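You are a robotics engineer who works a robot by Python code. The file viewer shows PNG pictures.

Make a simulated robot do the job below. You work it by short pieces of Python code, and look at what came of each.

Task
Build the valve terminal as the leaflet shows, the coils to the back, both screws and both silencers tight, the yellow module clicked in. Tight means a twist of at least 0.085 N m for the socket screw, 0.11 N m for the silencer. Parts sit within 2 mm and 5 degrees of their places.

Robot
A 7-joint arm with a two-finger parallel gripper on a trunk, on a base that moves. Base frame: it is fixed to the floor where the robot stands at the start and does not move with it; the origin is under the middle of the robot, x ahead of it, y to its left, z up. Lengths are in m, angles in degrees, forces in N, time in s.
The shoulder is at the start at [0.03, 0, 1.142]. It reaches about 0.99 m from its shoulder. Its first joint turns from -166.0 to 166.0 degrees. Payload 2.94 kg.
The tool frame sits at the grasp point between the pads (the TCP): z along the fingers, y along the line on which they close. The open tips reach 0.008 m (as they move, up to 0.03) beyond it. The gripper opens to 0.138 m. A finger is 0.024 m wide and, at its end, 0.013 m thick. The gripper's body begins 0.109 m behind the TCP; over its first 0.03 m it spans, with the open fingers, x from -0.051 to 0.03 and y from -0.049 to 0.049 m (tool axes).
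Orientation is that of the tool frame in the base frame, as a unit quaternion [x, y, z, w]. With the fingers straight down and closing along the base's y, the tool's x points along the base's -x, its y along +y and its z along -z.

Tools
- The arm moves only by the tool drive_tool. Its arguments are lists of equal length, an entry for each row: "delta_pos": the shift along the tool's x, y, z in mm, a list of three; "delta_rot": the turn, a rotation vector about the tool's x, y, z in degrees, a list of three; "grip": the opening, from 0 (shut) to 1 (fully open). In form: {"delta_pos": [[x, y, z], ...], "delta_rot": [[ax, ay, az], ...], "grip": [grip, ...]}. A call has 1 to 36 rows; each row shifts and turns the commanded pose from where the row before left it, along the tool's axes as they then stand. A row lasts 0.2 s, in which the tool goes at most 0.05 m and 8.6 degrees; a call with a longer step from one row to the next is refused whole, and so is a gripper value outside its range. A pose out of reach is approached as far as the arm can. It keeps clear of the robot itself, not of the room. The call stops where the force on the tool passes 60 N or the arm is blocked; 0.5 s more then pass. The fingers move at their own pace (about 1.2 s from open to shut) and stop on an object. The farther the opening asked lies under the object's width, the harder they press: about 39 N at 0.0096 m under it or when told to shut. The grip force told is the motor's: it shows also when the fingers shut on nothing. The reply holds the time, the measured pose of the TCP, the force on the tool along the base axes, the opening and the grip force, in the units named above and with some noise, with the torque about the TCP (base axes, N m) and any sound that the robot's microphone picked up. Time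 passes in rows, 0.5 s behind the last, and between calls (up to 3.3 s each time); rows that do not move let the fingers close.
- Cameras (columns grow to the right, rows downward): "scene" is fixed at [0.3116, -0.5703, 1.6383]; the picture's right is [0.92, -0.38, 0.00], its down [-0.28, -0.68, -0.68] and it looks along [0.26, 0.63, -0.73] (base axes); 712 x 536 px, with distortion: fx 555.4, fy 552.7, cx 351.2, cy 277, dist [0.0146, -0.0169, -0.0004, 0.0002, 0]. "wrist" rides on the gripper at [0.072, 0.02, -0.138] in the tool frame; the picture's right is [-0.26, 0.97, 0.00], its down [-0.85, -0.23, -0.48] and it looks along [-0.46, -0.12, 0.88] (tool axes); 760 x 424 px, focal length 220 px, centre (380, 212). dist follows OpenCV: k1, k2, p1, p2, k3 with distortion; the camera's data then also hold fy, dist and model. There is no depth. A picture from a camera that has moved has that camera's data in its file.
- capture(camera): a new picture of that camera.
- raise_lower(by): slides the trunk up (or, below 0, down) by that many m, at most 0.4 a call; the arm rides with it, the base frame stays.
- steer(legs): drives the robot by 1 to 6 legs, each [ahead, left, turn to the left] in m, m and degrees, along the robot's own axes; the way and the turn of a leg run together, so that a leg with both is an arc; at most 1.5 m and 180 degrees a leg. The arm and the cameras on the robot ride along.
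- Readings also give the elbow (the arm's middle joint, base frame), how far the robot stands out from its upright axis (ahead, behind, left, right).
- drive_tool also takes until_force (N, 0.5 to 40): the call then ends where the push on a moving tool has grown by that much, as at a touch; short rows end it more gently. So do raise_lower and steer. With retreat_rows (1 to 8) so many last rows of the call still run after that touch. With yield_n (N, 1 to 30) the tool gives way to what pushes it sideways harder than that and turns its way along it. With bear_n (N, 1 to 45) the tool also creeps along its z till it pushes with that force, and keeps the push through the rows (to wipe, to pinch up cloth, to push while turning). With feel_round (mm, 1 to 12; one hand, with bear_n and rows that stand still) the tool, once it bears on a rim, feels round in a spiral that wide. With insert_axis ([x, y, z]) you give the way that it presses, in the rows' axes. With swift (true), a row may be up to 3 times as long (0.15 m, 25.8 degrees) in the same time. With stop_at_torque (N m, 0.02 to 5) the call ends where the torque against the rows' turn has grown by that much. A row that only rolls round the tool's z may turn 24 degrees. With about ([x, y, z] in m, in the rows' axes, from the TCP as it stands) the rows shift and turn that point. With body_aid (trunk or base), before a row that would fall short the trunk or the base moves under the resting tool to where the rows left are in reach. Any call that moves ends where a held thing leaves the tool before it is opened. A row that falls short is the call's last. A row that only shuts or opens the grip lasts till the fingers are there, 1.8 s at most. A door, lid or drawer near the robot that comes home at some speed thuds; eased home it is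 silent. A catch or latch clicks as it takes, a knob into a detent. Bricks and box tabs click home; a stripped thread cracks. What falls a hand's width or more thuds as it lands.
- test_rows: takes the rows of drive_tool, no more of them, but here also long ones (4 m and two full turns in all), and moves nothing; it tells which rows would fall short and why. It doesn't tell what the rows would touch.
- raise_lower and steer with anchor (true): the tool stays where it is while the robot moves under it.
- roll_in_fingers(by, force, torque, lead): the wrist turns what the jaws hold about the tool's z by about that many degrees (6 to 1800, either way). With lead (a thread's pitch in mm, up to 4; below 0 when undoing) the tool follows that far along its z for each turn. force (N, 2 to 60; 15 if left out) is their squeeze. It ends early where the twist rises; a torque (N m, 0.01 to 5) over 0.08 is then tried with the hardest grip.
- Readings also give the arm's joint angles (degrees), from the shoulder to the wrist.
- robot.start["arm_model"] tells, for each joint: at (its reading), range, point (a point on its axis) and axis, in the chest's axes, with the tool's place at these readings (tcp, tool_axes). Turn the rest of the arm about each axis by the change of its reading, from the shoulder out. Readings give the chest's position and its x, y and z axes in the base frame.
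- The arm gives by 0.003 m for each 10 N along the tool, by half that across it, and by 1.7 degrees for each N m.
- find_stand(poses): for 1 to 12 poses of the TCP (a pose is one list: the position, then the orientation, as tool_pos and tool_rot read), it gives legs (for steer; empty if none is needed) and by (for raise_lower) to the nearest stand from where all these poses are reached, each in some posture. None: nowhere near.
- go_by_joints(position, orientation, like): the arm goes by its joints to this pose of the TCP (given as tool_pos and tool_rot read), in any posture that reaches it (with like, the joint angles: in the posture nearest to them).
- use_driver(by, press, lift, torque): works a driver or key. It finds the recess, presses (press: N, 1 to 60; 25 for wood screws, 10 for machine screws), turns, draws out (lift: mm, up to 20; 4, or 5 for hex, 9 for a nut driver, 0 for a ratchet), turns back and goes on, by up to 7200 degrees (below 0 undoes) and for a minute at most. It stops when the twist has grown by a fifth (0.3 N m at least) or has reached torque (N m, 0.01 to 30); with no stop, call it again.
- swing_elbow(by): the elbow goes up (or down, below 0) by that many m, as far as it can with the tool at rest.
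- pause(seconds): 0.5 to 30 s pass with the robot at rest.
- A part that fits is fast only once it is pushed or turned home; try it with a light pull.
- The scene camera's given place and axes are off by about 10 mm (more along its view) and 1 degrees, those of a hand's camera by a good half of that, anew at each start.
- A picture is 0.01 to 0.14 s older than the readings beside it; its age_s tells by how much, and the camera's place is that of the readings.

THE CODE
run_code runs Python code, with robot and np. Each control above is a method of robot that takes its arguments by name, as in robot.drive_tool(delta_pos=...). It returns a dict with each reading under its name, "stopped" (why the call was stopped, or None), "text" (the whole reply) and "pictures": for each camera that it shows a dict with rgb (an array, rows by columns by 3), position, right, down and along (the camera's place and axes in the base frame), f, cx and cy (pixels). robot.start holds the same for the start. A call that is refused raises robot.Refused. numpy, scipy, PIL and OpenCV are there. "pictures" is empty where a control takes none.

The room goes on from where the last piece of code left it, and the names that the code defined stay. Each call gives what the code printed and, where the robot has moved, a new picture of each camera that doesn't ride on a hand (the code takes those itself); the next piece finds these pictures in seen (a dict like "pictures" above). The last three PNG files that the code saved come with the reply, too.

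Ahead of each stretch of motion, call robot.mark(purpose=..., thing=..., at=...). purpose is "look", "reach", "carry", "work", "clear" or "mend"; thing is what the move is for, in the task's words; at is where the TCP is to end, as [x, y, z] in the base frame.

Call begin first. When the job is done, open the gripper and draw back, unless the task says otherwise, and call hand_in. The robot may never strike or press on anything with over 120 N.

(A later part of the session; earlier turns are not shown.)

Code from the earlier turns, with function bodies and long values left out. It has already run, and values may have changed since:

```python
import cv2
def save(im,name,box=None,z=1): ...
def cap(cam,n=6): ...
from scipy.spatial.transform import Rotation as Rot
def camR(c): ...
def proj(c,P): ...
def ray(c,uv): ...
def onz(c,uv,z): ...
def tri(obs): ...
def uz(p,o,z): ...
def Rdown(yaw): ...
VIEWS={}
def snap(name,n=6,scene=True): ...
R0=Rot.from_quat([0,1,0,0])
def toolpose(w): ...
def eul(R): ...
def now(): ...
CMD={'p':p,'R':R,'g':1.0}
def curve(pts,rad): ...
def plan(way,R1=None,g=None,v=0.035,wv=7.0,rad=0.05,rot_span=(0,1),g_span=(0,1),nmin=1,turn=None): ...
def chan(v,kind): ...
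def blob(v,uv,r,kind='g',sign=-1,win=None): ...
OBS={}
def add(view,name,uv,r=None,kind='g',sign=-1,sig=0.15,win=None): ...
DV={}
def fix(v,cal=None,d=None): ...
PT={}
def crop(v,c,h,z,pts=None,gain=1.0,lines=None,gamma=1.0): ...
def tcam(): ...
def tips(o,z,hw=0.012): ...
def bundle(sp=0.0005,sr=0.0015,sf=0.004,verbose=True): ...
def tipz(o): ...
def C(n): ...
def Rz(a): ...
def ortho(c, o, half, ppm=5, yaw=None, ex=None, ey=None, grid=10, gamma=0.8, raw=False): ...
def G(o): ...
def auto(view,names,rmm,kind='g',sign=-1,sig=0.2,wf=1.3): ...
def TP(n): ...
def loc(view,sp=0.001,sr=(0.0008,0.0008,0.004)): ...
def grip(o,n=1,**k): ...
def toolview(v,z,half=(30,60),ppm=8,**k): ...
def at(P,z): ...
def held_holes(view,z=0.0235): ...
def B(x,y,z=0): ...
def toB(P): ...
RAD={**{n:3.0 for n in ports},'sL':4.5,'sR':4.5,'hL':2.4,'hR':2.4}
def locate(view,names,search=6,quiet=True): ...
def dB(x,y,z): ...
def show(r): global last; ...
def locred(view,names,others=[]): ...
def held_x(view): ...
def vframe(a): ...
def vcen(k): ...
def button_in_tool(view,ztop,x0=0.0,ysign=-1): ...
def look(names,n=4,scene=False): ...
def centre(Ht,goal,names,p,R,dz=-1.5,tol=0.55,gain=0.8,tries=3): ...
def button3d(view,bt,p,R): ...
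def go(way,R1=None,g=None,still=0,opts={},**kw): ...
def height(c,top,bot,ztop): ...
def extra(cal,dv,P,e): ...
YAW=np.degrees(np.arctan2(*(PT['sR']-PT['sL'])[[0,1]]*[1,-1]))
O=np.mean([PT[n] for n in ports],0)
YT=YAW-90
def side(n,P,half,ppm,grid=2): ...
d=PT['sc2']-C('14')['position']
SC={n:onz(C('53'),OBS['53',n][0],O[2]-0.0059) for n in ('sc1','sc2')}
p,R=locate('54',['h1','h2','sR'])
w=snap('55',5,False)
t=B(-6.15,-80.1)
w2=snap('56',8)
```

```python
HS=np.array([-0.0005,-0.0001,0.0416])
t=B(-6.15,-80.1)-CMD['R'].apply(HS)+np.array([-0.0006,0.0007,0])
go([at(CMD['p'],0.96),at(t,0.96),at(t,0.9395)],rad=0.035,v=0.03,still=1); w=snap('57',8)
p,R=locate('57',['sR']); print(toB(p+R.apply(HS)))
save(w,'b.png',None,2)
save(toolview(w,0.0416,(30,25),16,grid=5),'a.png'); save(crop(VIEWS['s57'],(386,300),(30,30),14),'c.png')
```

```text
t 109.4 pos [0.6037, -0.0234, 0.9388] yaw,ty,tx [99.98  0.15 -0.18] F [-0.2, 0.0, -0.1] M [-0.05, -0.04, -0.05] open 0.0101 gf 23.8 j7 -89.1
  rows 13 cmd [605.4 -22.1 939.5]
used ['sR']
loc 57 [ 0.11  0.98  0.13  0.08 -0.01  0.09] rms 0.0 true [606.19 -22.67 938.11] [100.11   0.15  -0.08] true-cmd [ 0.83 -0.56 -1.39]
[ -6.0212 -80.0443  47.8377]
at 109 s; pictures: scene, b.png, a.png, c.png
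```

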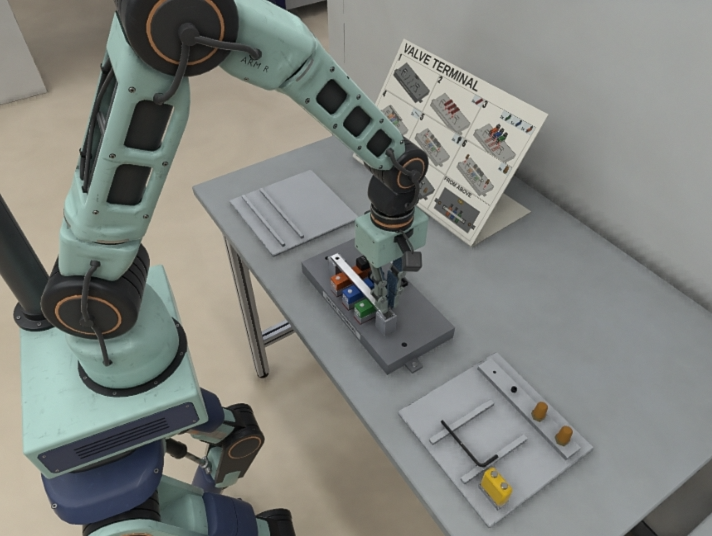

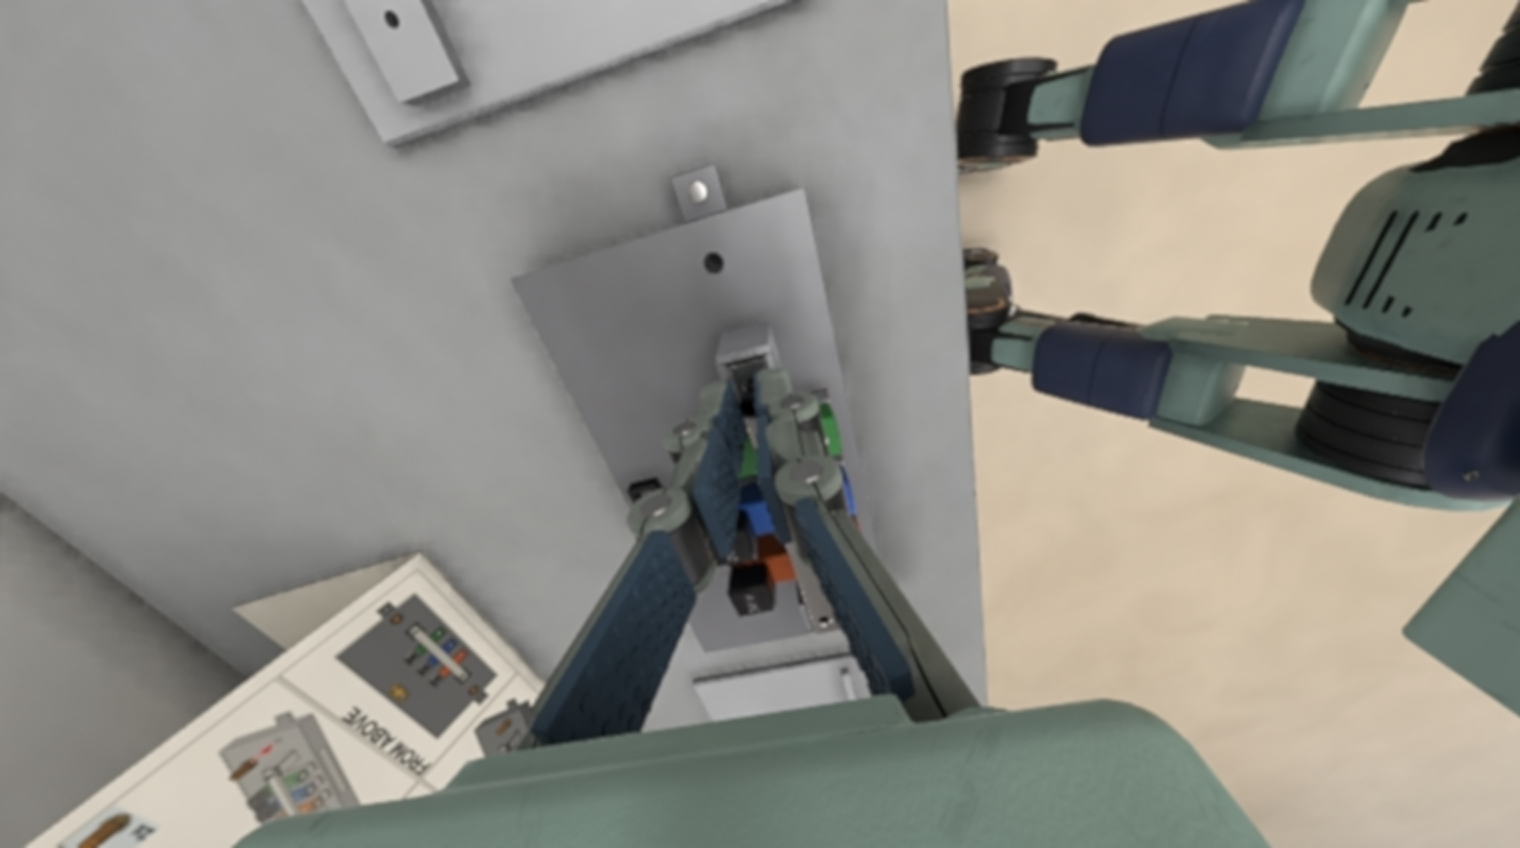

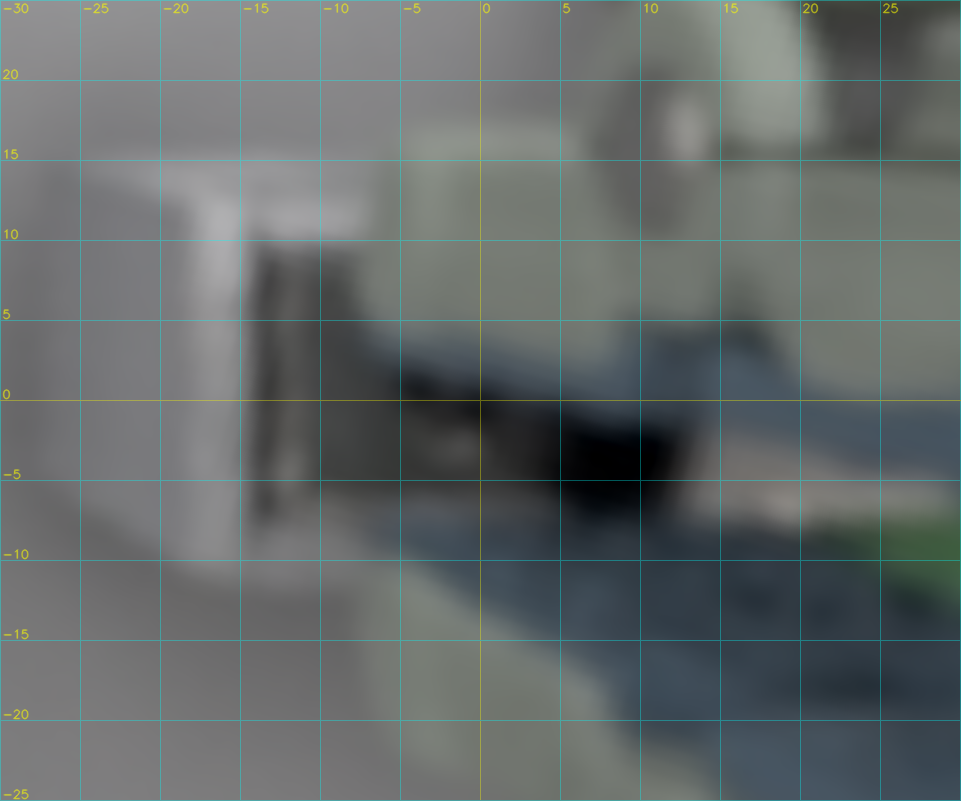

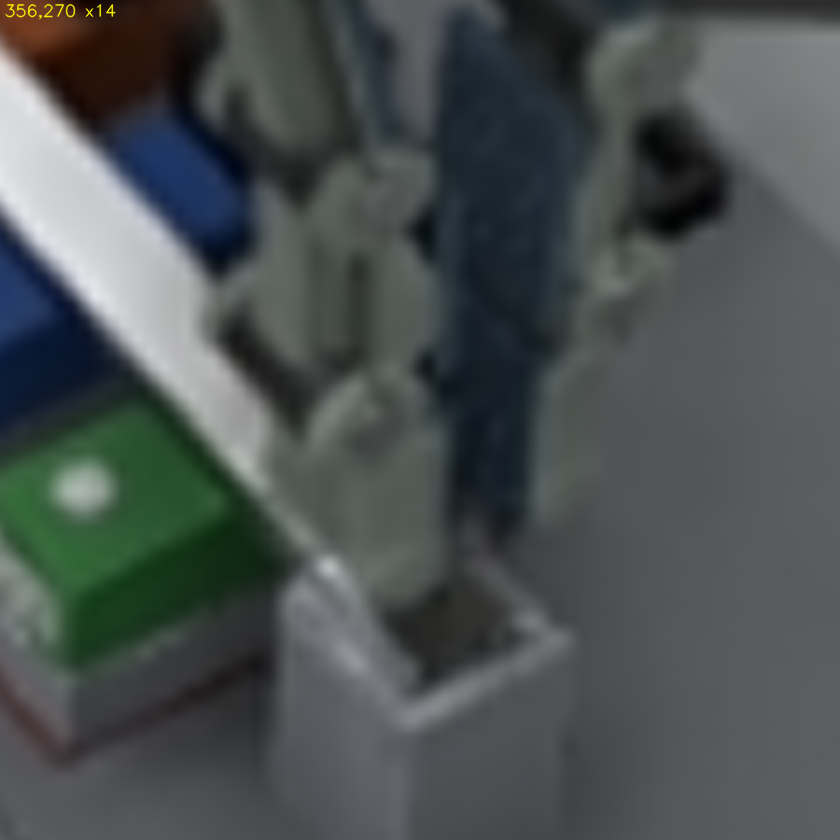

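```python
PT['rk1']=at(PT['h1'],O[2]-0.0118); RAD['rk1']=3.0
print(proj(C('57'),PT['rk1']),blob(VIEWS['57'],uz((392,18),(0,0),2),3.5))
go(CMD['p']+dB(0,0,-15),v=0.002,opts=dict(until_force=3)); w=snap('58',6)
p,R=locate('58',['sR']); print(toB(p+R.apply(HS)))
save(np.hstack([toolview(VIEWS[v],0.0266,(22,20),16,grid=5,gamma=0.6) for v in ('57','58')]),'a.png'); save(crop(VIEWS['s58'],(386,300),(30,30),14),'c.png')
```

```text
[[193.3191   6.6618]] [195.466    9.2267]
t 111.8 pos [0.6059, -0.0226, 0.9276] yaw,ty,tx [99.98  0.07 -0.09] F [0.3, 0.4, 0.0] M [-0.02, 0.01, -0.02] open 0.0101 gf 24.0 j7 -88.5
   > stopped in row 9: the force on the tool changed by as much as was asked; the commanded pose now lies on the row's line, as far along as the tool got
  rows 10 cmd [605.4 -22.1 928.3]
used ['sR']
loc 58 [-0.3   0.68  0.05  0.05  0.02  0.1 ] rms 0.0 true [606.18 -22.86 926.7 ] [99.95  0.07 -0.03] true-cmd [ 0.82 -0.76 -1.57]
[ -5.9937 -80.208   36.4355]
at 112 s; pictures: scene, a.png, c.png
```

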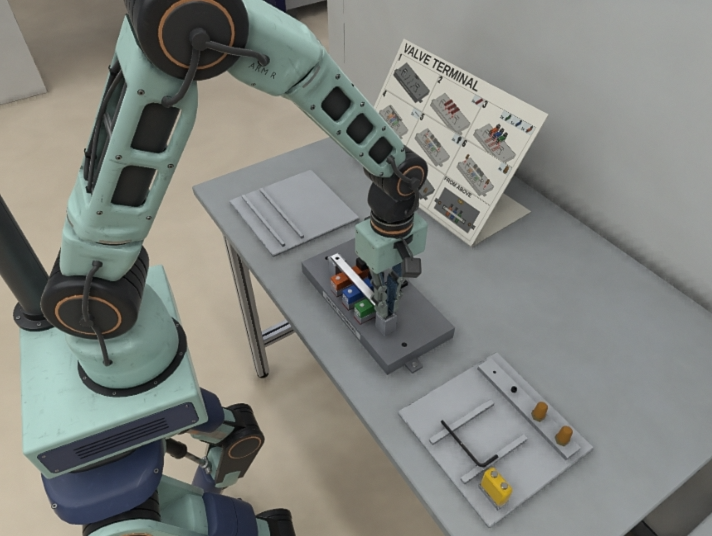

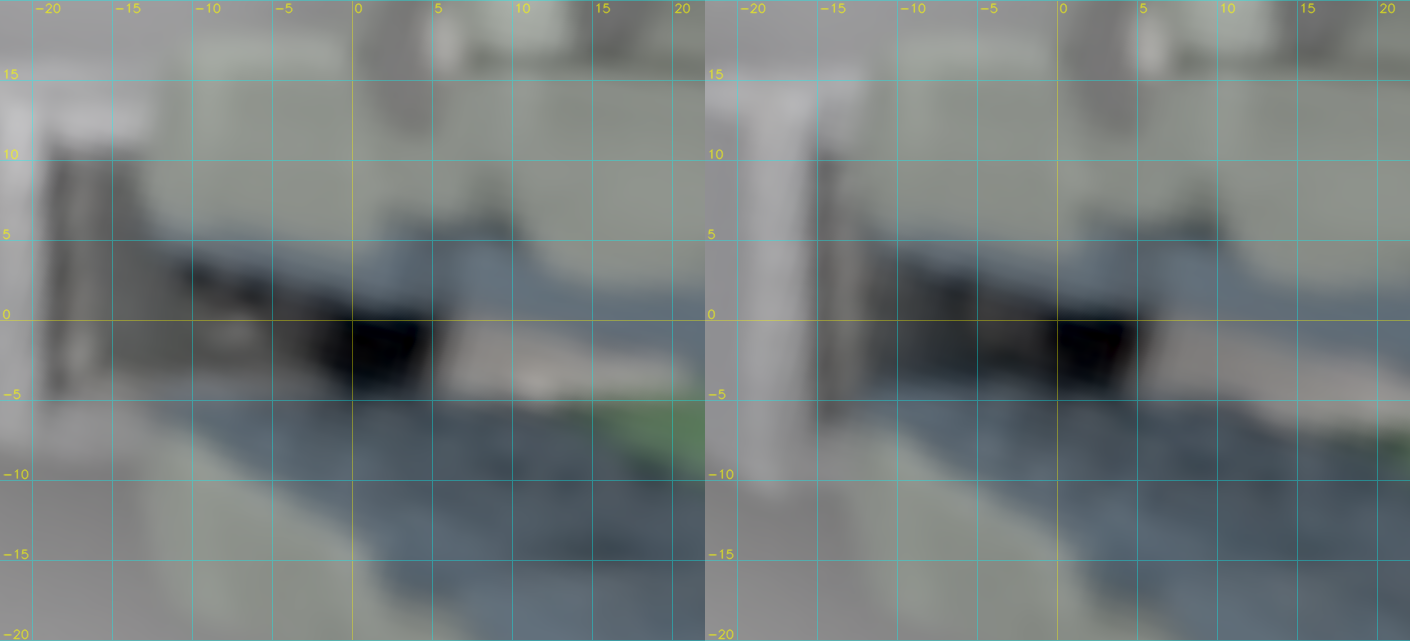

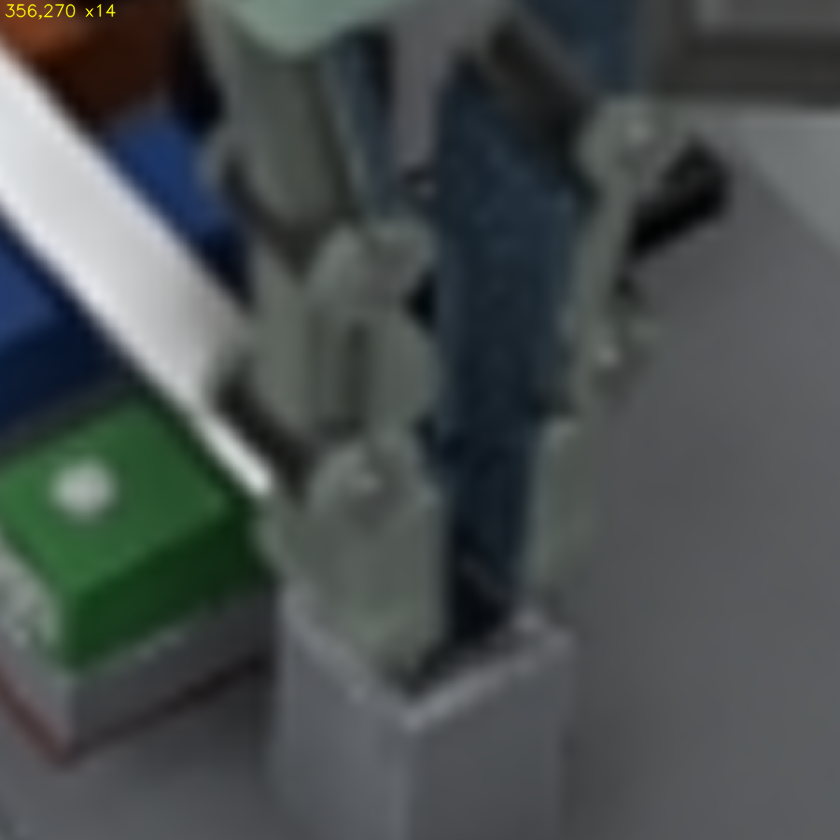

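```python
robot.mark(purpose='work',thing='first socket screw',at=list(CMD['p']-[0,0,0.003]))
r=robot.roll_in_fingers(by=540,force=15,lead=1.0); show(r); print(r['text'])
w=snap('59',8); p,R=TP('59'); print(toB(p),eul(R))
save(w,'b.png',None,2); save(toolview(w,0.0266,(25,25),16,grid=5,gamma=0.6),'a.png'); save(crop(VIEWS['s59'],(386,300),(30,30),14),'c.png')
```

```text
t 129.8 pos [0.6047, -0.0217, 0.9252] yaw,ty,tx [-80.59  -0.1   -0.24] F [0.6, 0.0, 1.0] M [0.03, -0.03, -0.01] open 0.0166 gf 0.1 j7 66.0
   > mean force: [-0.15, 0.31, 0.29]
   > fingers rolled: 540.0
   > strokes: 4
clock: 129.8
tool_pos: [0.6047, -0.0217, 0.9252]
tool_rot: [0.647, 0.763, -0.001, 0.002]
wrist_force: [0.6, 0.0, 1.0]
mean force: [-0.15, 0.31, 0.29]
moment: [0.03, -0.03, -0.01]
opening: 0.0166
gripper_force: 0.1
joint angles: [-21.0, 24.4, -24.6, 121.5, 16.2, 37.1, 66.0]
elbow: [0.3766, 0.0316, 1.4578]
trunk travel left (down, up): [-0.362, 0.091]
robot x, y, heading: [0.1747, -0.0185, -0.0]
stands out: [0.484, 0.283, 0.283, 0.283]
chest position: [0.1727, -0.0195, 1.1432]
chest axes: [[1.0, 0.0019, 0.0], [-0.0019, 1.0, 0.0], [0.0, 0.0, 1.0]]
fingers rolled: 540.0
strokes: 4
[ -5.5125 -78.7844  76.7729] [-80.5759   0.0011  -0.2627]
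at 130 s; pictures: scene, b.png, a.png, c.png
```

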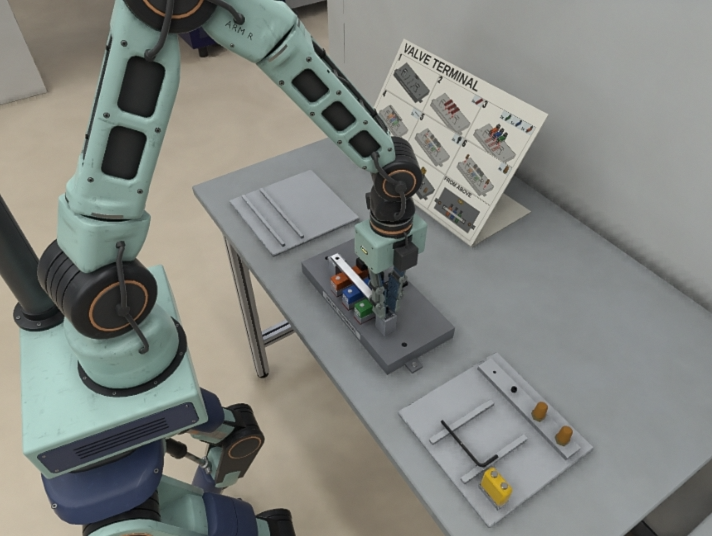

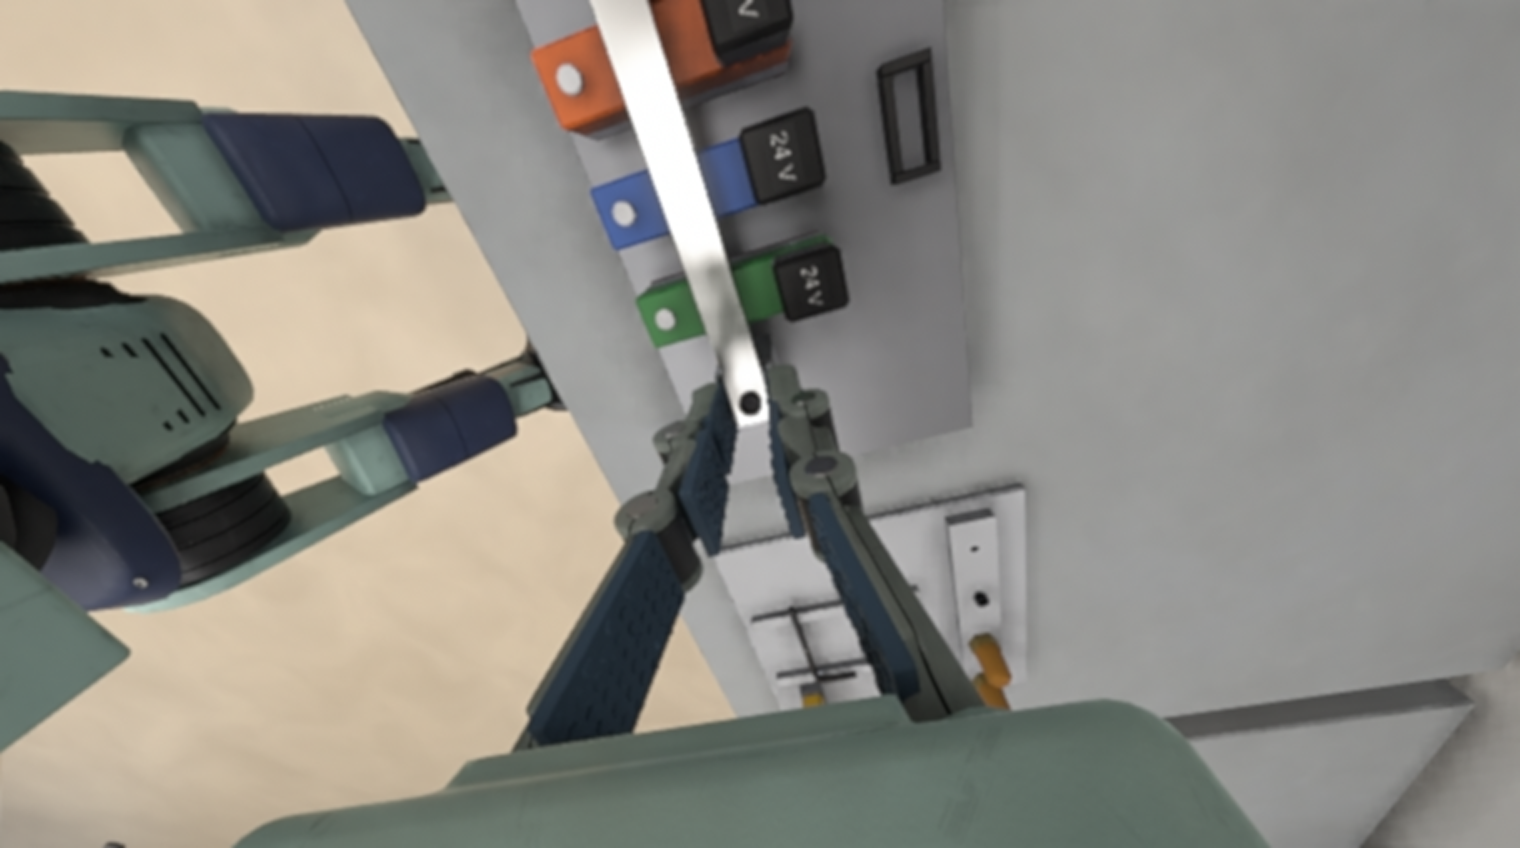

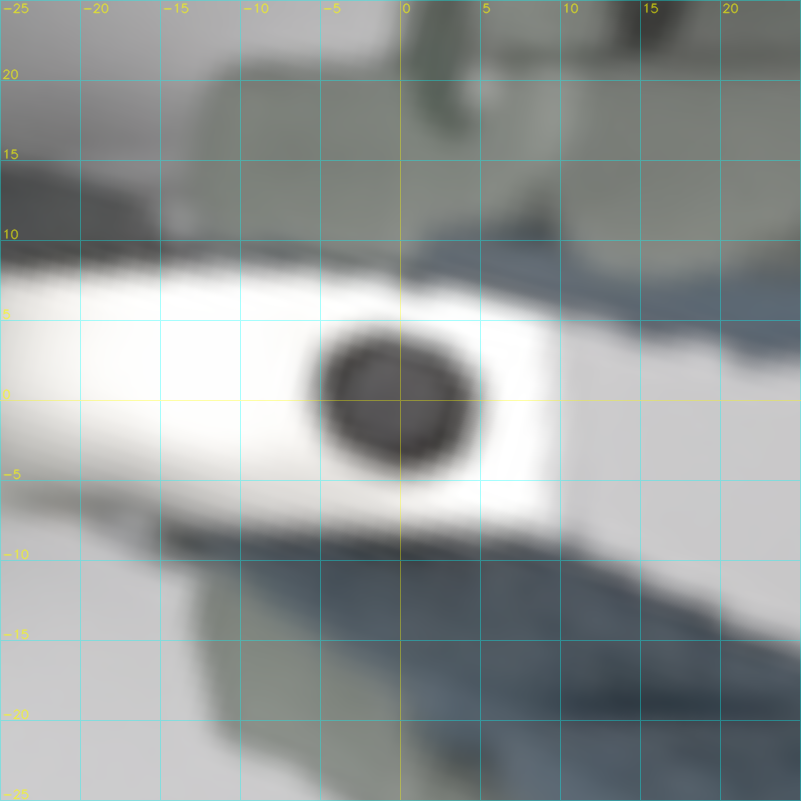

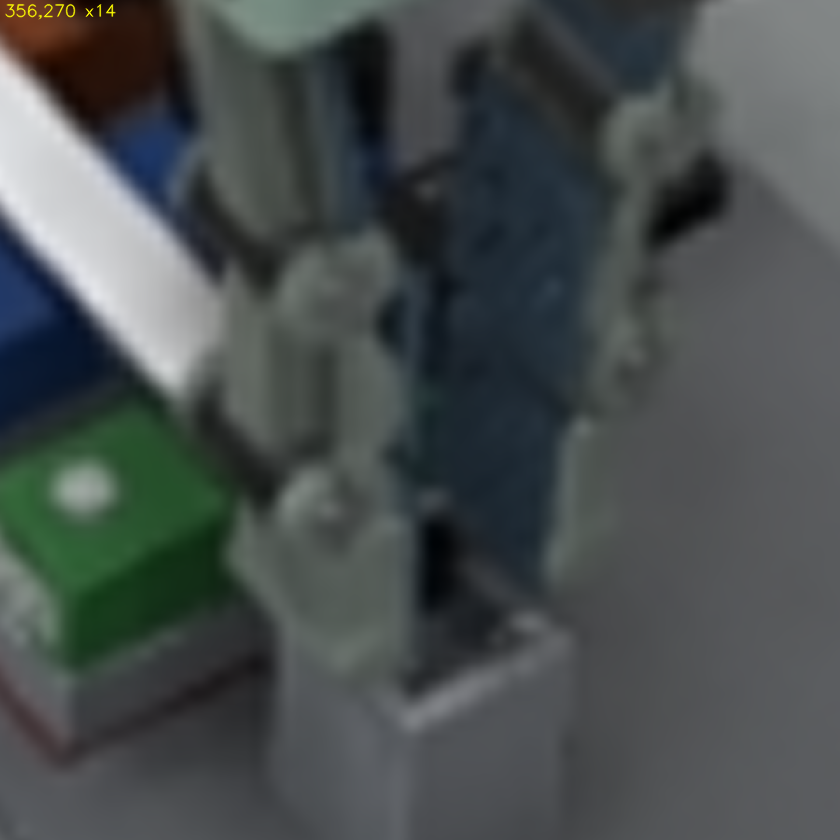

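```python
PT['BB']=B(-30,0,39.7)
def locate2(view,dark=(),white=(),sp=0.001):
    DV.pop(view,None)
    for k in [k for k in OBS if k[0]==view]: del OBS[k]
    c=C(view)
    for n in list(dark)+list(white):
        u=proj(c,PT[n])[0]
        if not(9<u[0]<750 and 7<u[1]<345): continue
        r=max(1.6,RAD.get(n,4)*1e-3*c['f']/((PT[n]-c['position'])@c['along'])); kind,sg=('min',1) if n in white else ('g',-1)
        g=chan(c,kind); d=sg*(cv2.GaussianBlur(g,(0,0),r*0.5)-cv2.GaussianBlur(g,(0,0),r*1.2)); s=cv2.getRectSubPix(d,(11,11),tuple(map(float,u)))
        iy,ix=np.unravel_index(np.argmax(s),s.shape); u2=u+[ix-5,iy-5]
        try: b=blob(c,u2,r,kind,sg,r*1.15+1.8)
        except Exception: continue
        if np.linalg.norm(b-u2)<1.8: OBS[view,n]=(b,0.15)
    print('used',[k[1] for k in OBS if k[0]==view])
    return loc(view,sp=sp,sr=(.0009,.0009,.002))
p,R=locate2('59',['sc2'],['BO','BG'])
u=blob(VIEWS['59'],proj(C('59'),PT['BB'])[0],6,'min',1,9); P,e=tri([(C('59'),u),(C('s53'),blob(VIEWS['s53'],proj(C('s53'),PT['BB'])[0],1.9,'min',1,3.5))]); PT['BB']=P; print(toB(P),e)
def headz(view,y,z0=50):
    c=C(view); u=blob(c,proj(c,B(-6.15,y,z0))[0],5.5,'g',-1,8)
    zs=np.linspace(40,60,201); d=[np.linalg.norm(proj(c,B(-6.15,y,z))[0]-u) for z in zs]; return zs[np.argmin(d)],min(d)
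print(toB(p),headz('59',-80.1))
```

```text
used ['sc2', 'BO', 'BG']
loc 59 [ 0.06 -1.29  1.1   1.31  1.   -0.84] rms 0.25 true [606.23 -22.   926.45] [-80.62   0.06  -0.19] true-cmd [ 0.87  0.11 -1.81]
[-29.8885  -0.5054  40.0964] [array([-0.04, -0.03]), array([-0.  , -0.03])]
[ -5.8445 -79.8481  77.7871] (np.float64(50.2), np.float64(0.03993082280878567))
at 130 s; pictures: none, as the robot has not moved
```

```python
r=robot.roll_in_fingers(by=1150,force=15,lead=0.7,torque=0.15); show(r)
w=snap('60',8); p,R=locate2('60',['sR'],['BO','BG','BB']); print(toB(p),eul(R),headz('60',-80.1,48))
save(w,'b.png',None,2); save(toolview(w,0.0266,(25,25),16,grid=5,gamma=0.6),'a.png'); save(crop(VIEWS['s60'],(386,300),(30,30),14),'c.png')
```

```text
t 170.2 pos [0.6061, -0.0227, 0.9249] yaw,ty,tx [-73.32   0.87  -0.78] F [0.6, 0.1, 0.0] M [0.03, -0.03, -0.01] open 0.0156 gf 0.1 j7 61.1
   > mean force: [0.11, -0.15, 0.13]
   > fingers rolled: 946.0
   > strokes: 8
   > stopped: the twist at the wrist rose to the torque asked for
used ['BO', 'BG', 'BB']
loc 60 [ 1.3   0.07  0.11  0.07 -0.13  0.41] rms 0.07 true [606.46 -21.65 925.18] [-73.28   0.85  -0.83] true-cmd [ 1.09  0.45 -3.09]
[ -5.5623 -79.5503  76.5125] [-73.2803   0.8523  -0.8257] (np.float64(47.3), np.float64(2.7767266619899567))
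at 170 s; pictures: scene, b.png, a.png, c.png
```

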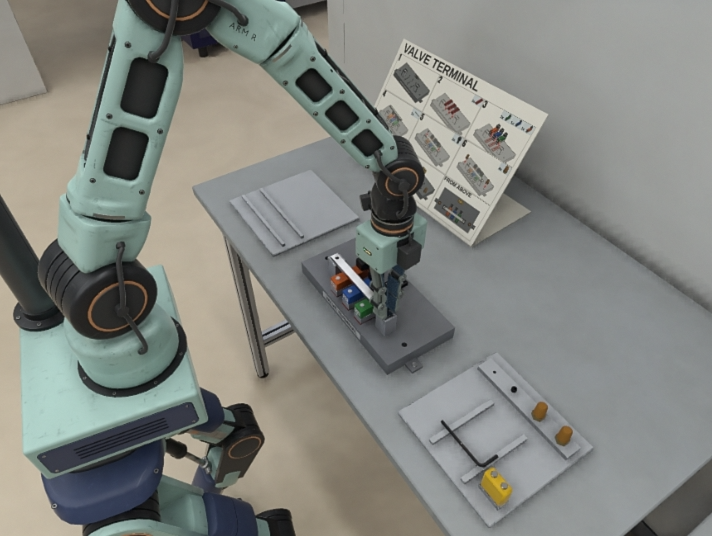

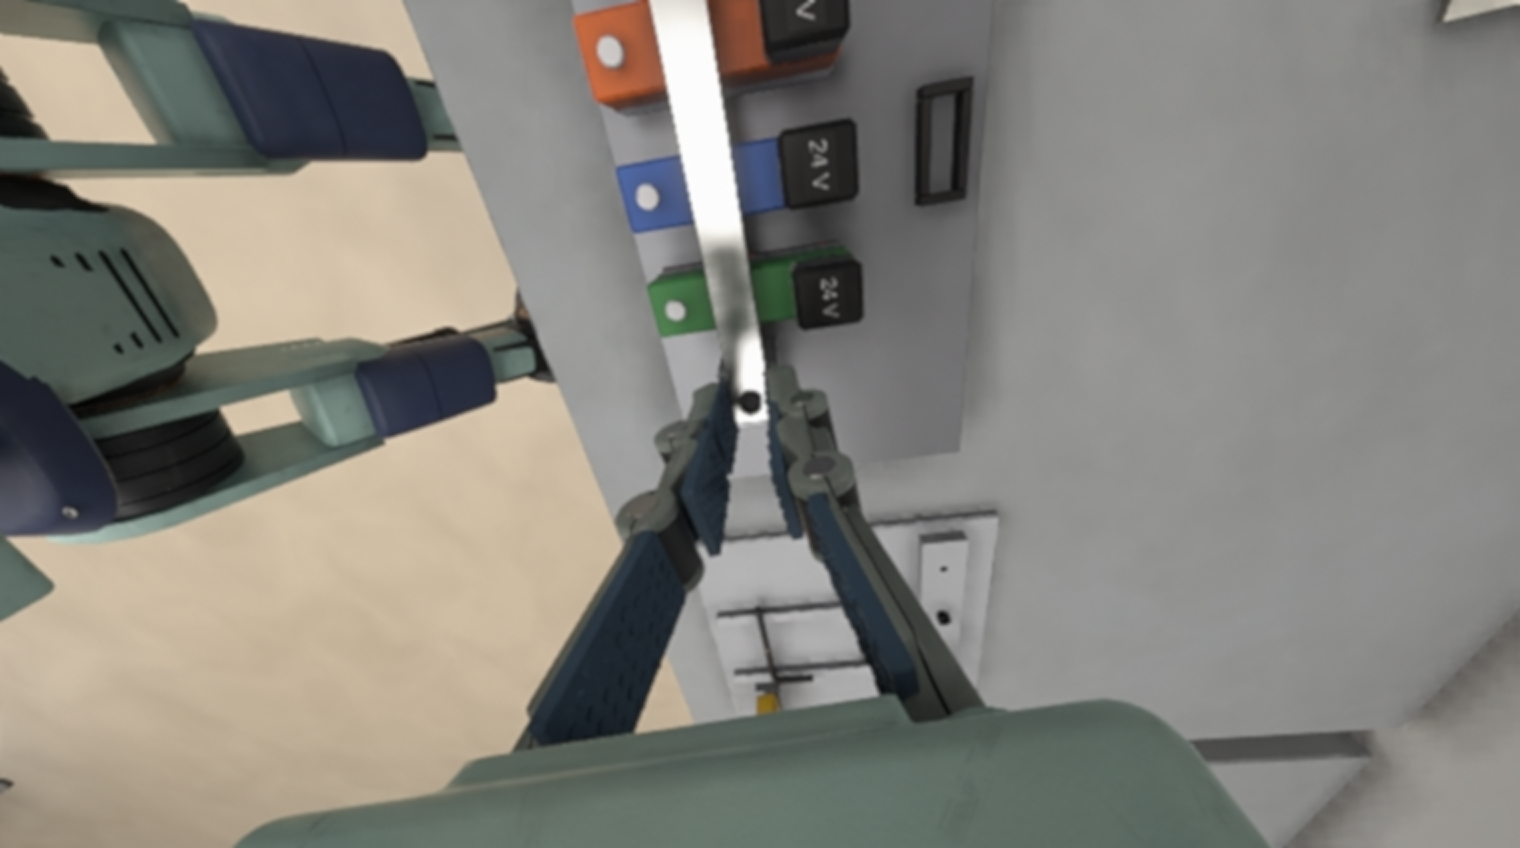

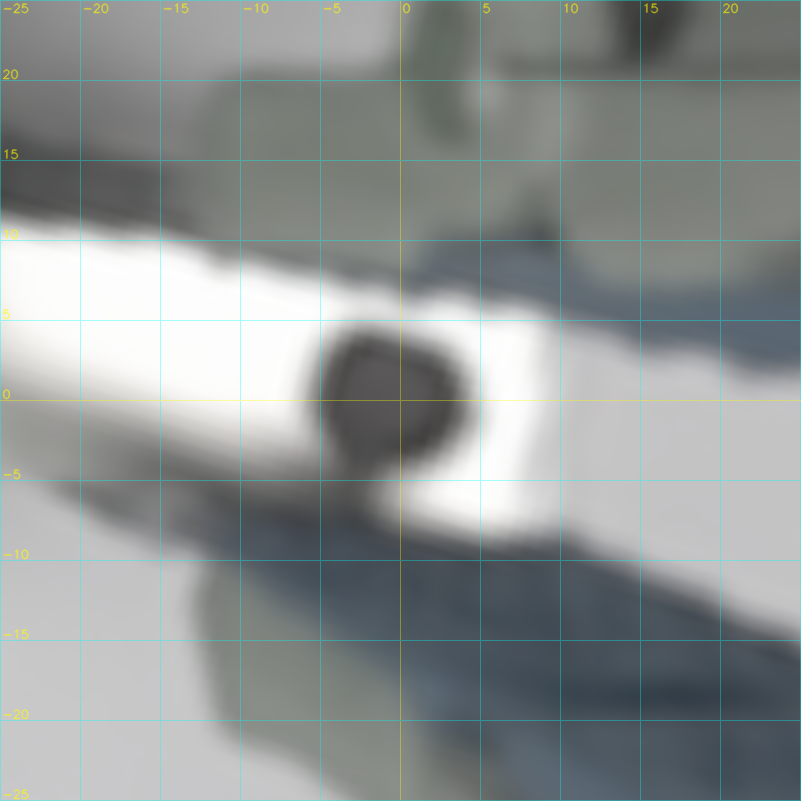

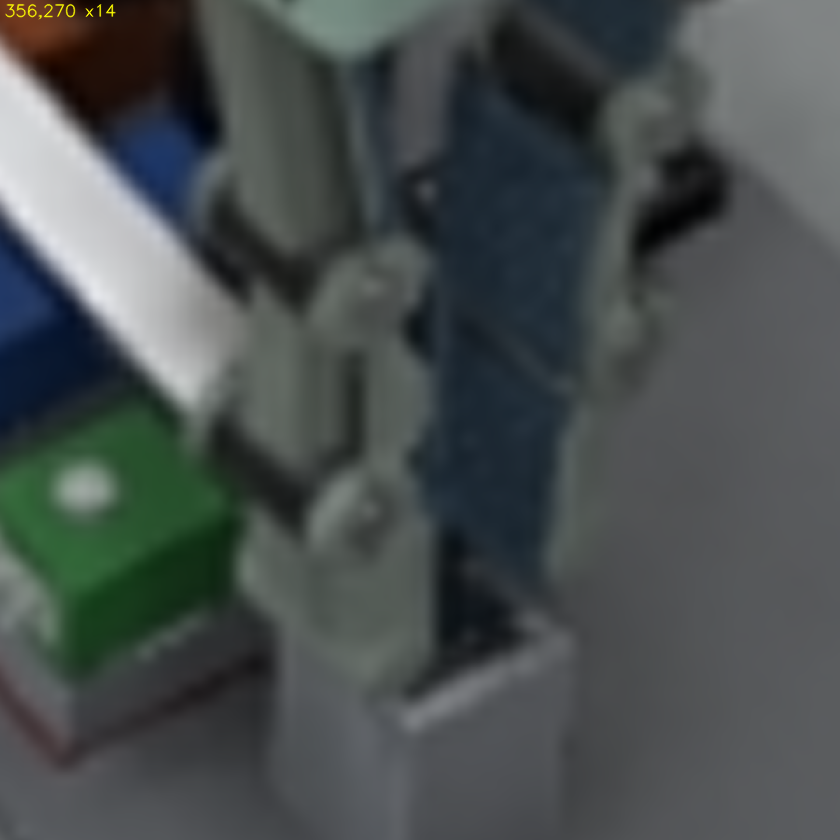

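```python
def sync(p=None):
    CMD['p']=np.array(last['tool_pos'])+np.array([0.0003,0.0008,0.0005]) if p is None else np.array(p); CMD['R']=Rot.from_quat(last['tool_rot']); CMD['g']=G(last['opening'])
sync()
robot.mark(purpose='reach',thing='second socket screw',at=list(at(PT['h2'],0.869)))
t=PT['h2']+np.array([-0.0006,0.0008,0])
go([at(CMD['p'],0.955),at(t,0.94),at(t,0.882)],Rdown(YAW),g=G(0.021),rad=0.018,still=1,rot_span=(0.12,0.9),g_span=(0.3,0.5),wv=8.4); w=snap('61',8)
p,R=locate2('61',['h2','rk1','sR'],['BG','BB','BO']); print(R.inv().apply(PT['h2']-p)*1000)
save(w,'a.png',None,2); save(crop(VIEWS['s61'],(365,285),(50,50),10,pts=proj(C('s61'),np.array([B(-6.15,80.1,45),B(-6.15,-80.1,48)]))),'c.png')
save(side('61',B(-6.15,-80.1,45),(20,16),20),'b.png')
```

```text
t 173.7 pos [0.746, -0.2192, 0.8829] yaw,ty,tx [ 9.98  0.21 -0.25] F [-0.7, 0.1, -0.3] M [-0.02, 0.02, -0.01] open 0.0205 gf 0.1 j7 -32.0
  rows 16 cmd [ 748.8 -220.2  882. ]
used ['h2', 'rk1']
loc 61 [ 0.7  -0.14 -0.47 -0.1  -0.06  0.69] rms 0.08 true [ 748.69 -219.97  882.94] [ 9.98  0.18 -0.3 ] true-cmd [-0.06  0.18  0.94]
[-0.6479 -0.8933 40.1711]
at 174 s; pictures: scene, a.png, c.png, b.png
```

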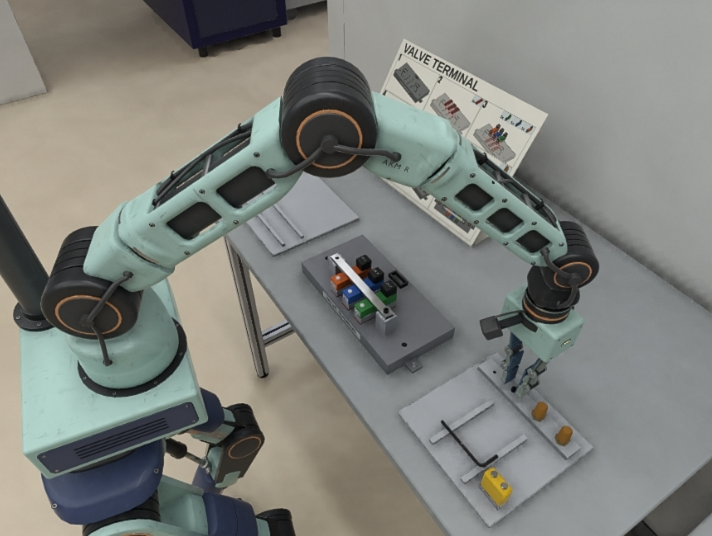

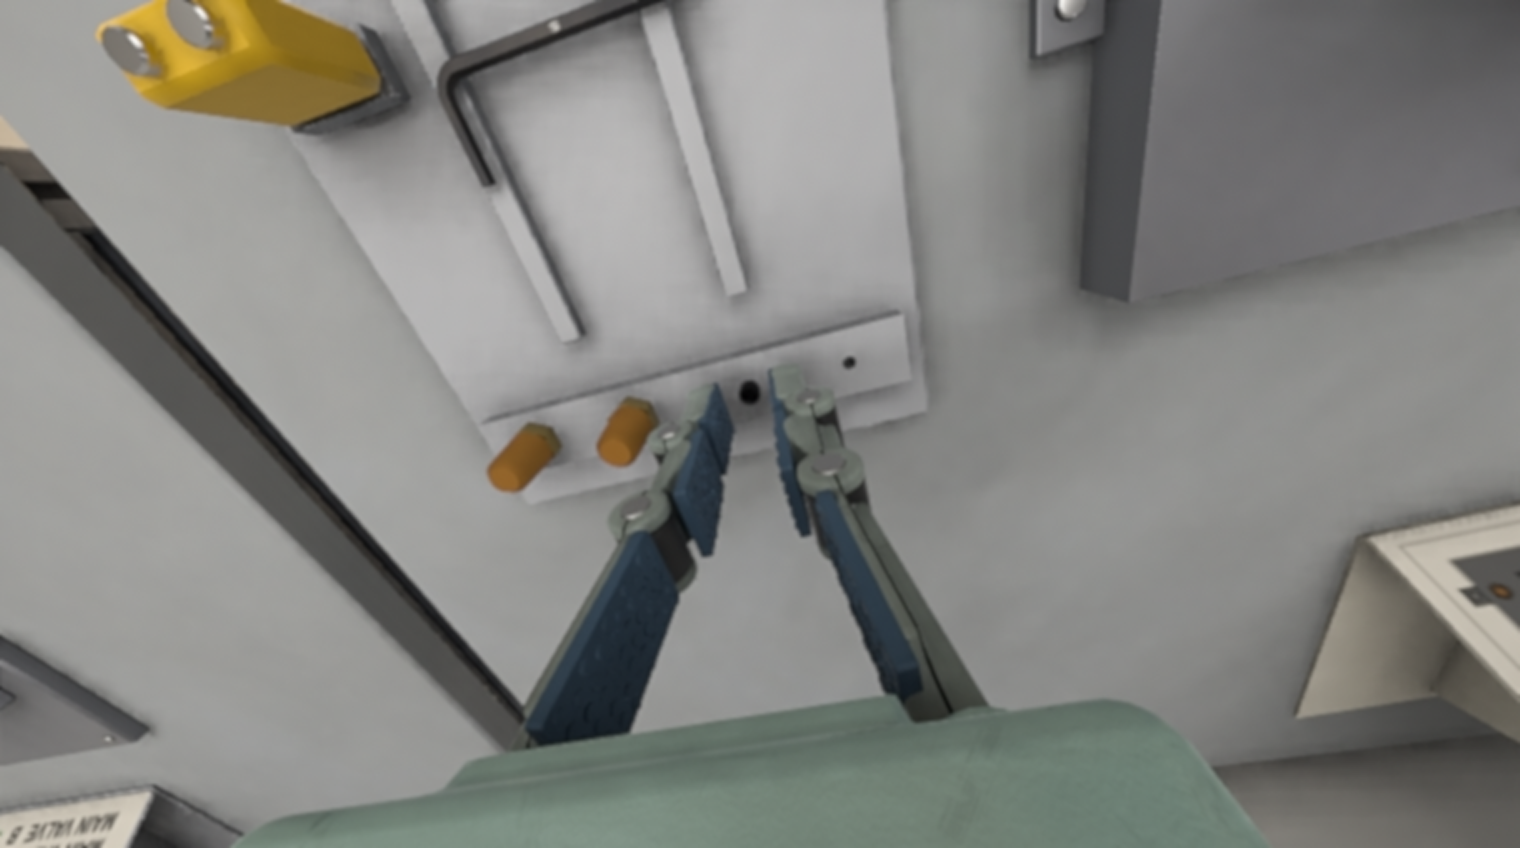

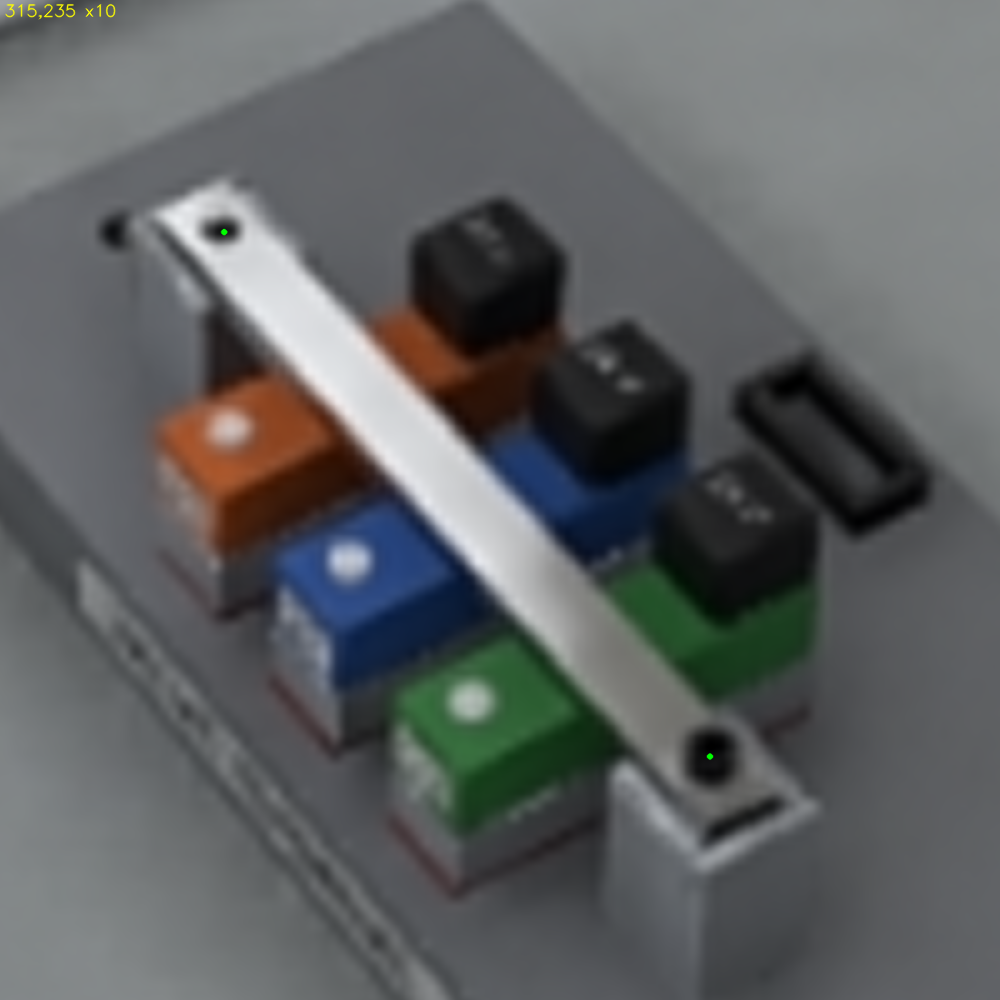

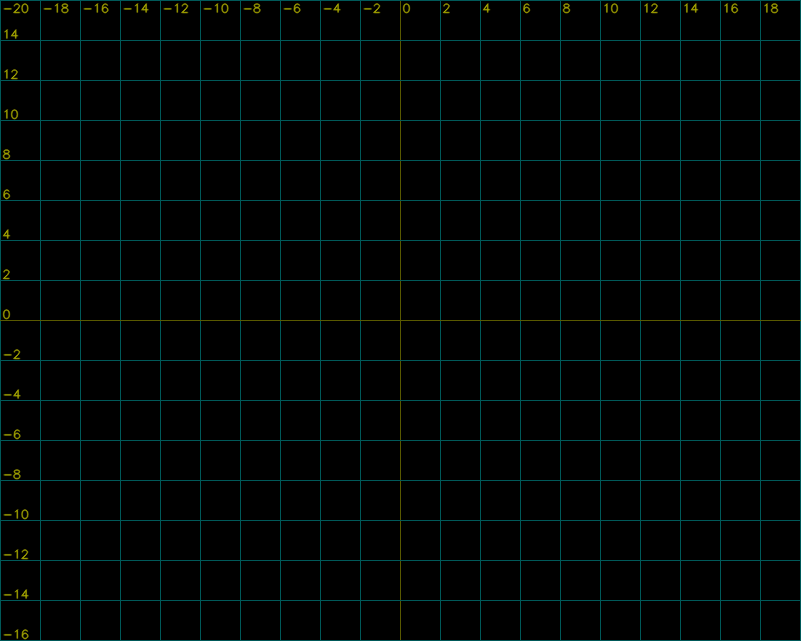

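```python
for n in ('s53','s61'): print(toB(onz(C(n),blob(VIEWS[n],proj(C(n),B(-6.15,80.1,45))[0],1.8,'g',-1,3.3),O[2]+0.0449)))
CMD['R']=Rot.from_euler('zyx',[10.0,0.15,-0.22],degrees=True)*R0
d=PT['h2']-(p+R.apply([0,0,0.0266])); print(d*1000)
go(CMD['p']+d*np.array([0.85,0.85,1]),Rdown(YAW),g=G(0.016),v=0.006,still=1); w=snap('62',8)
p,R=locate2('62',['h2','rk1']); print(R.inv().apply(PT['h2']-p)*1000)
save(toolview(w,0.0266,(25,25),16,grid=5),'a.png')
```

```text
[-6.5596 80.0682 44.9   ]
[-6.243 80.983 44.9  ]
[  0.7495  -0.8386 -13.5693]
t 174.6 pos [0.7496, -0.2208, 0.8675] yaw,ty,tx [10.55  0.12  0.1 ] F [-0.6, 0.2, -0.2] M [0.04, -0.01, 0.0] open 0.0161 gf 0.1 j7 -32.8
  rows 4 cmd [ 749.4 -220.9  868.4]
used ['h2', 'rk1']
loc 62 [ 1.1  -0.08  0.58 -0.11 -0.15  1.13] rms 0.1 true [ 750.69 -221.35  868.41] [10.57  0.05  0.03] true-cmd [ 1.3  -0.48 -0.02]
[ 1.2193  0.6156 25.6463]
at 175 s; pictures: scene, a.png
```

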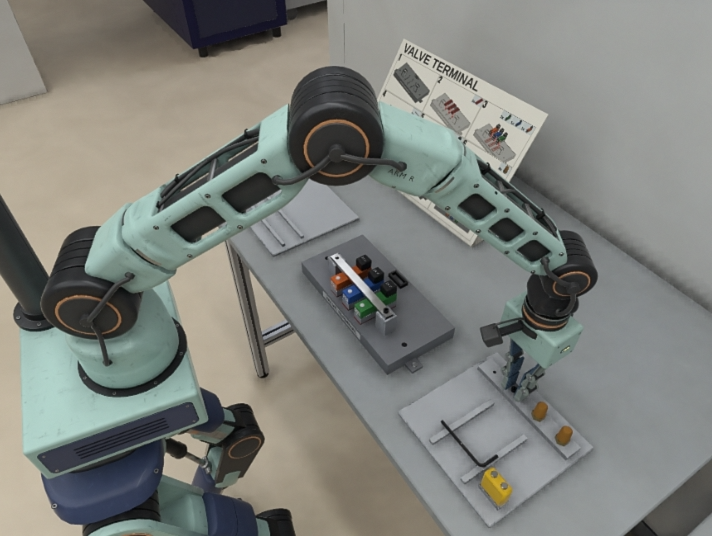

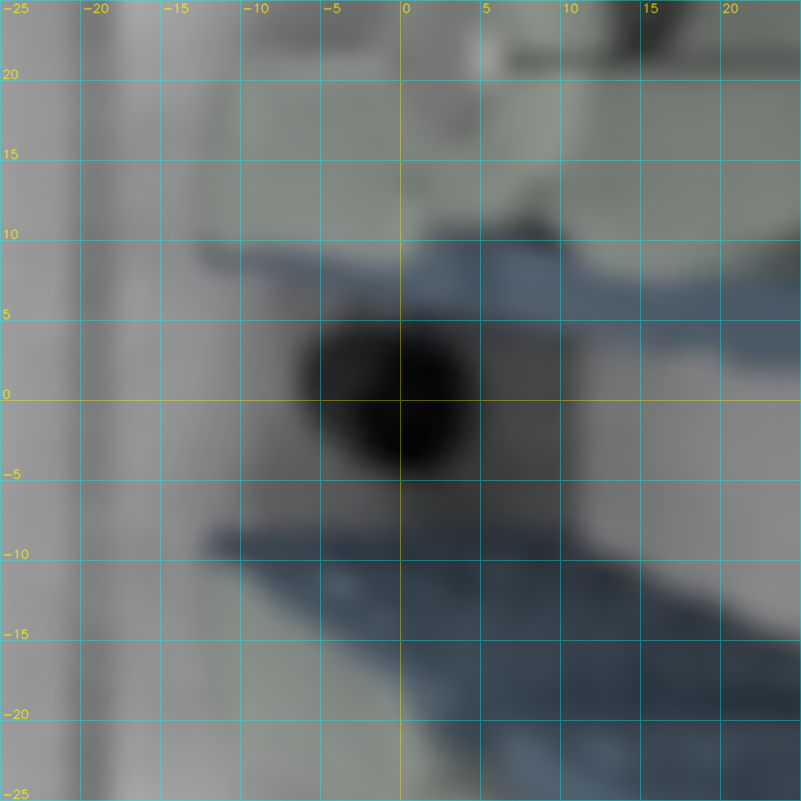

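```python
d=PT['h2']-(p+R.apply([0,0,0.0264]))
go(CMD['p']+d*np.array([0.75,0.75,1]),v=0.006,still=1); w=snap('63',5,False)
p,R=locate2('63',['h2','rk1']); hh=R.inv().apply(PT['h2']-p); print(hh*1000)
assert abs(hh[0])<0.0008 and abs(hh[1])<0.001
grip(0.003); assert 0.008<last['opening']<0.012
HS=np.array([hh[0],-0.0001,hh[2]+0.0153])
Rl=Rdown(YT+180); t=B(-6.15,80.1)-Rl.apply(HS)+np.array([-0.0006,0.0002,0])
robot.mark(purpose='carry',thing='second socket screw',at=list(at(t,0.929)))
go([at(CMD['p'],0.975),at(t,0.97),at(t,0.9405)],Rl,rad=0.02,v=0.03,still=1,rot_span=(0.17,0.9),wv=8.4); w=snap('64',8)
p,R=locate2('64',[],['BO','BG','BB']); print(toB(p+R.apply(HS)))
save(w,'b.png',None,2)
save(np.hstack([toolview(VIEWS[v],0.0266,(22,20),16,grid=5,gamma=0.6) for v in ('56','64')]),'a.png'); save(crop(VIEWS['s64'],(340,250),(30,30),14),'c.png')
```

```text
t 175.2 pos [0.7484, -0.2197, 0.8686] yaw,ty,tx [10.55  0.12  0.1 ] F [0.6, -0.4, 0.0] M [-0.02, -0.04, -0.03] open 0.0161 gf 0.0 j7 -32.8
  rows 2 cmd [ 748.4 -220.6  869.2]
used ['h2', 'rk1']
loc 63 [ 1.16 -0.97  0.22 -0.17 -0.14  0.26] rms 0.05 true [ 749.47 -221.11  869.51] [10.53  0.16  0.03] true-cmd [ 1.06 -0.53  0.33]
[ 0.0125  0.1517 26.7467]
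t 175.7 pos [0.7483, -0.2205, 0.8689] yaw,ty,tx [10.55  0.12  0.1 ] F [-0.6, 0.9, 0.8] M [0.02, -0.03, -0.02] open 0.0099 gf 23.6 j7 -32.8
   > mean force: [-0.18, -0.05, -0.42]
t 180.6 pos [0.5742, 0.1358, 0.9401] yaw,ty,tx [100.07  -0.24   0.1 ] F [-0.2, -0.6, -0.3] M [0.03, 0.01, 0.0] open 0.0099 gf 23.4 j7 -65.3
  rows 23 cmd [577.2 135.6 940.5]
used ['BO', 'BG', 'BB']
loc 64 [-1.25  0.66  0.09  0.05  0.16 -2.54] rms 0.12 true [574.94 135.81 940.67] [99.9  -0.16 -0.03] true-cmd [-2.24  0.19  0.17]
[-8.7674 80.9465 49.9578]
at 181 s; pictures: scene, b.png, a.png, c.png
```

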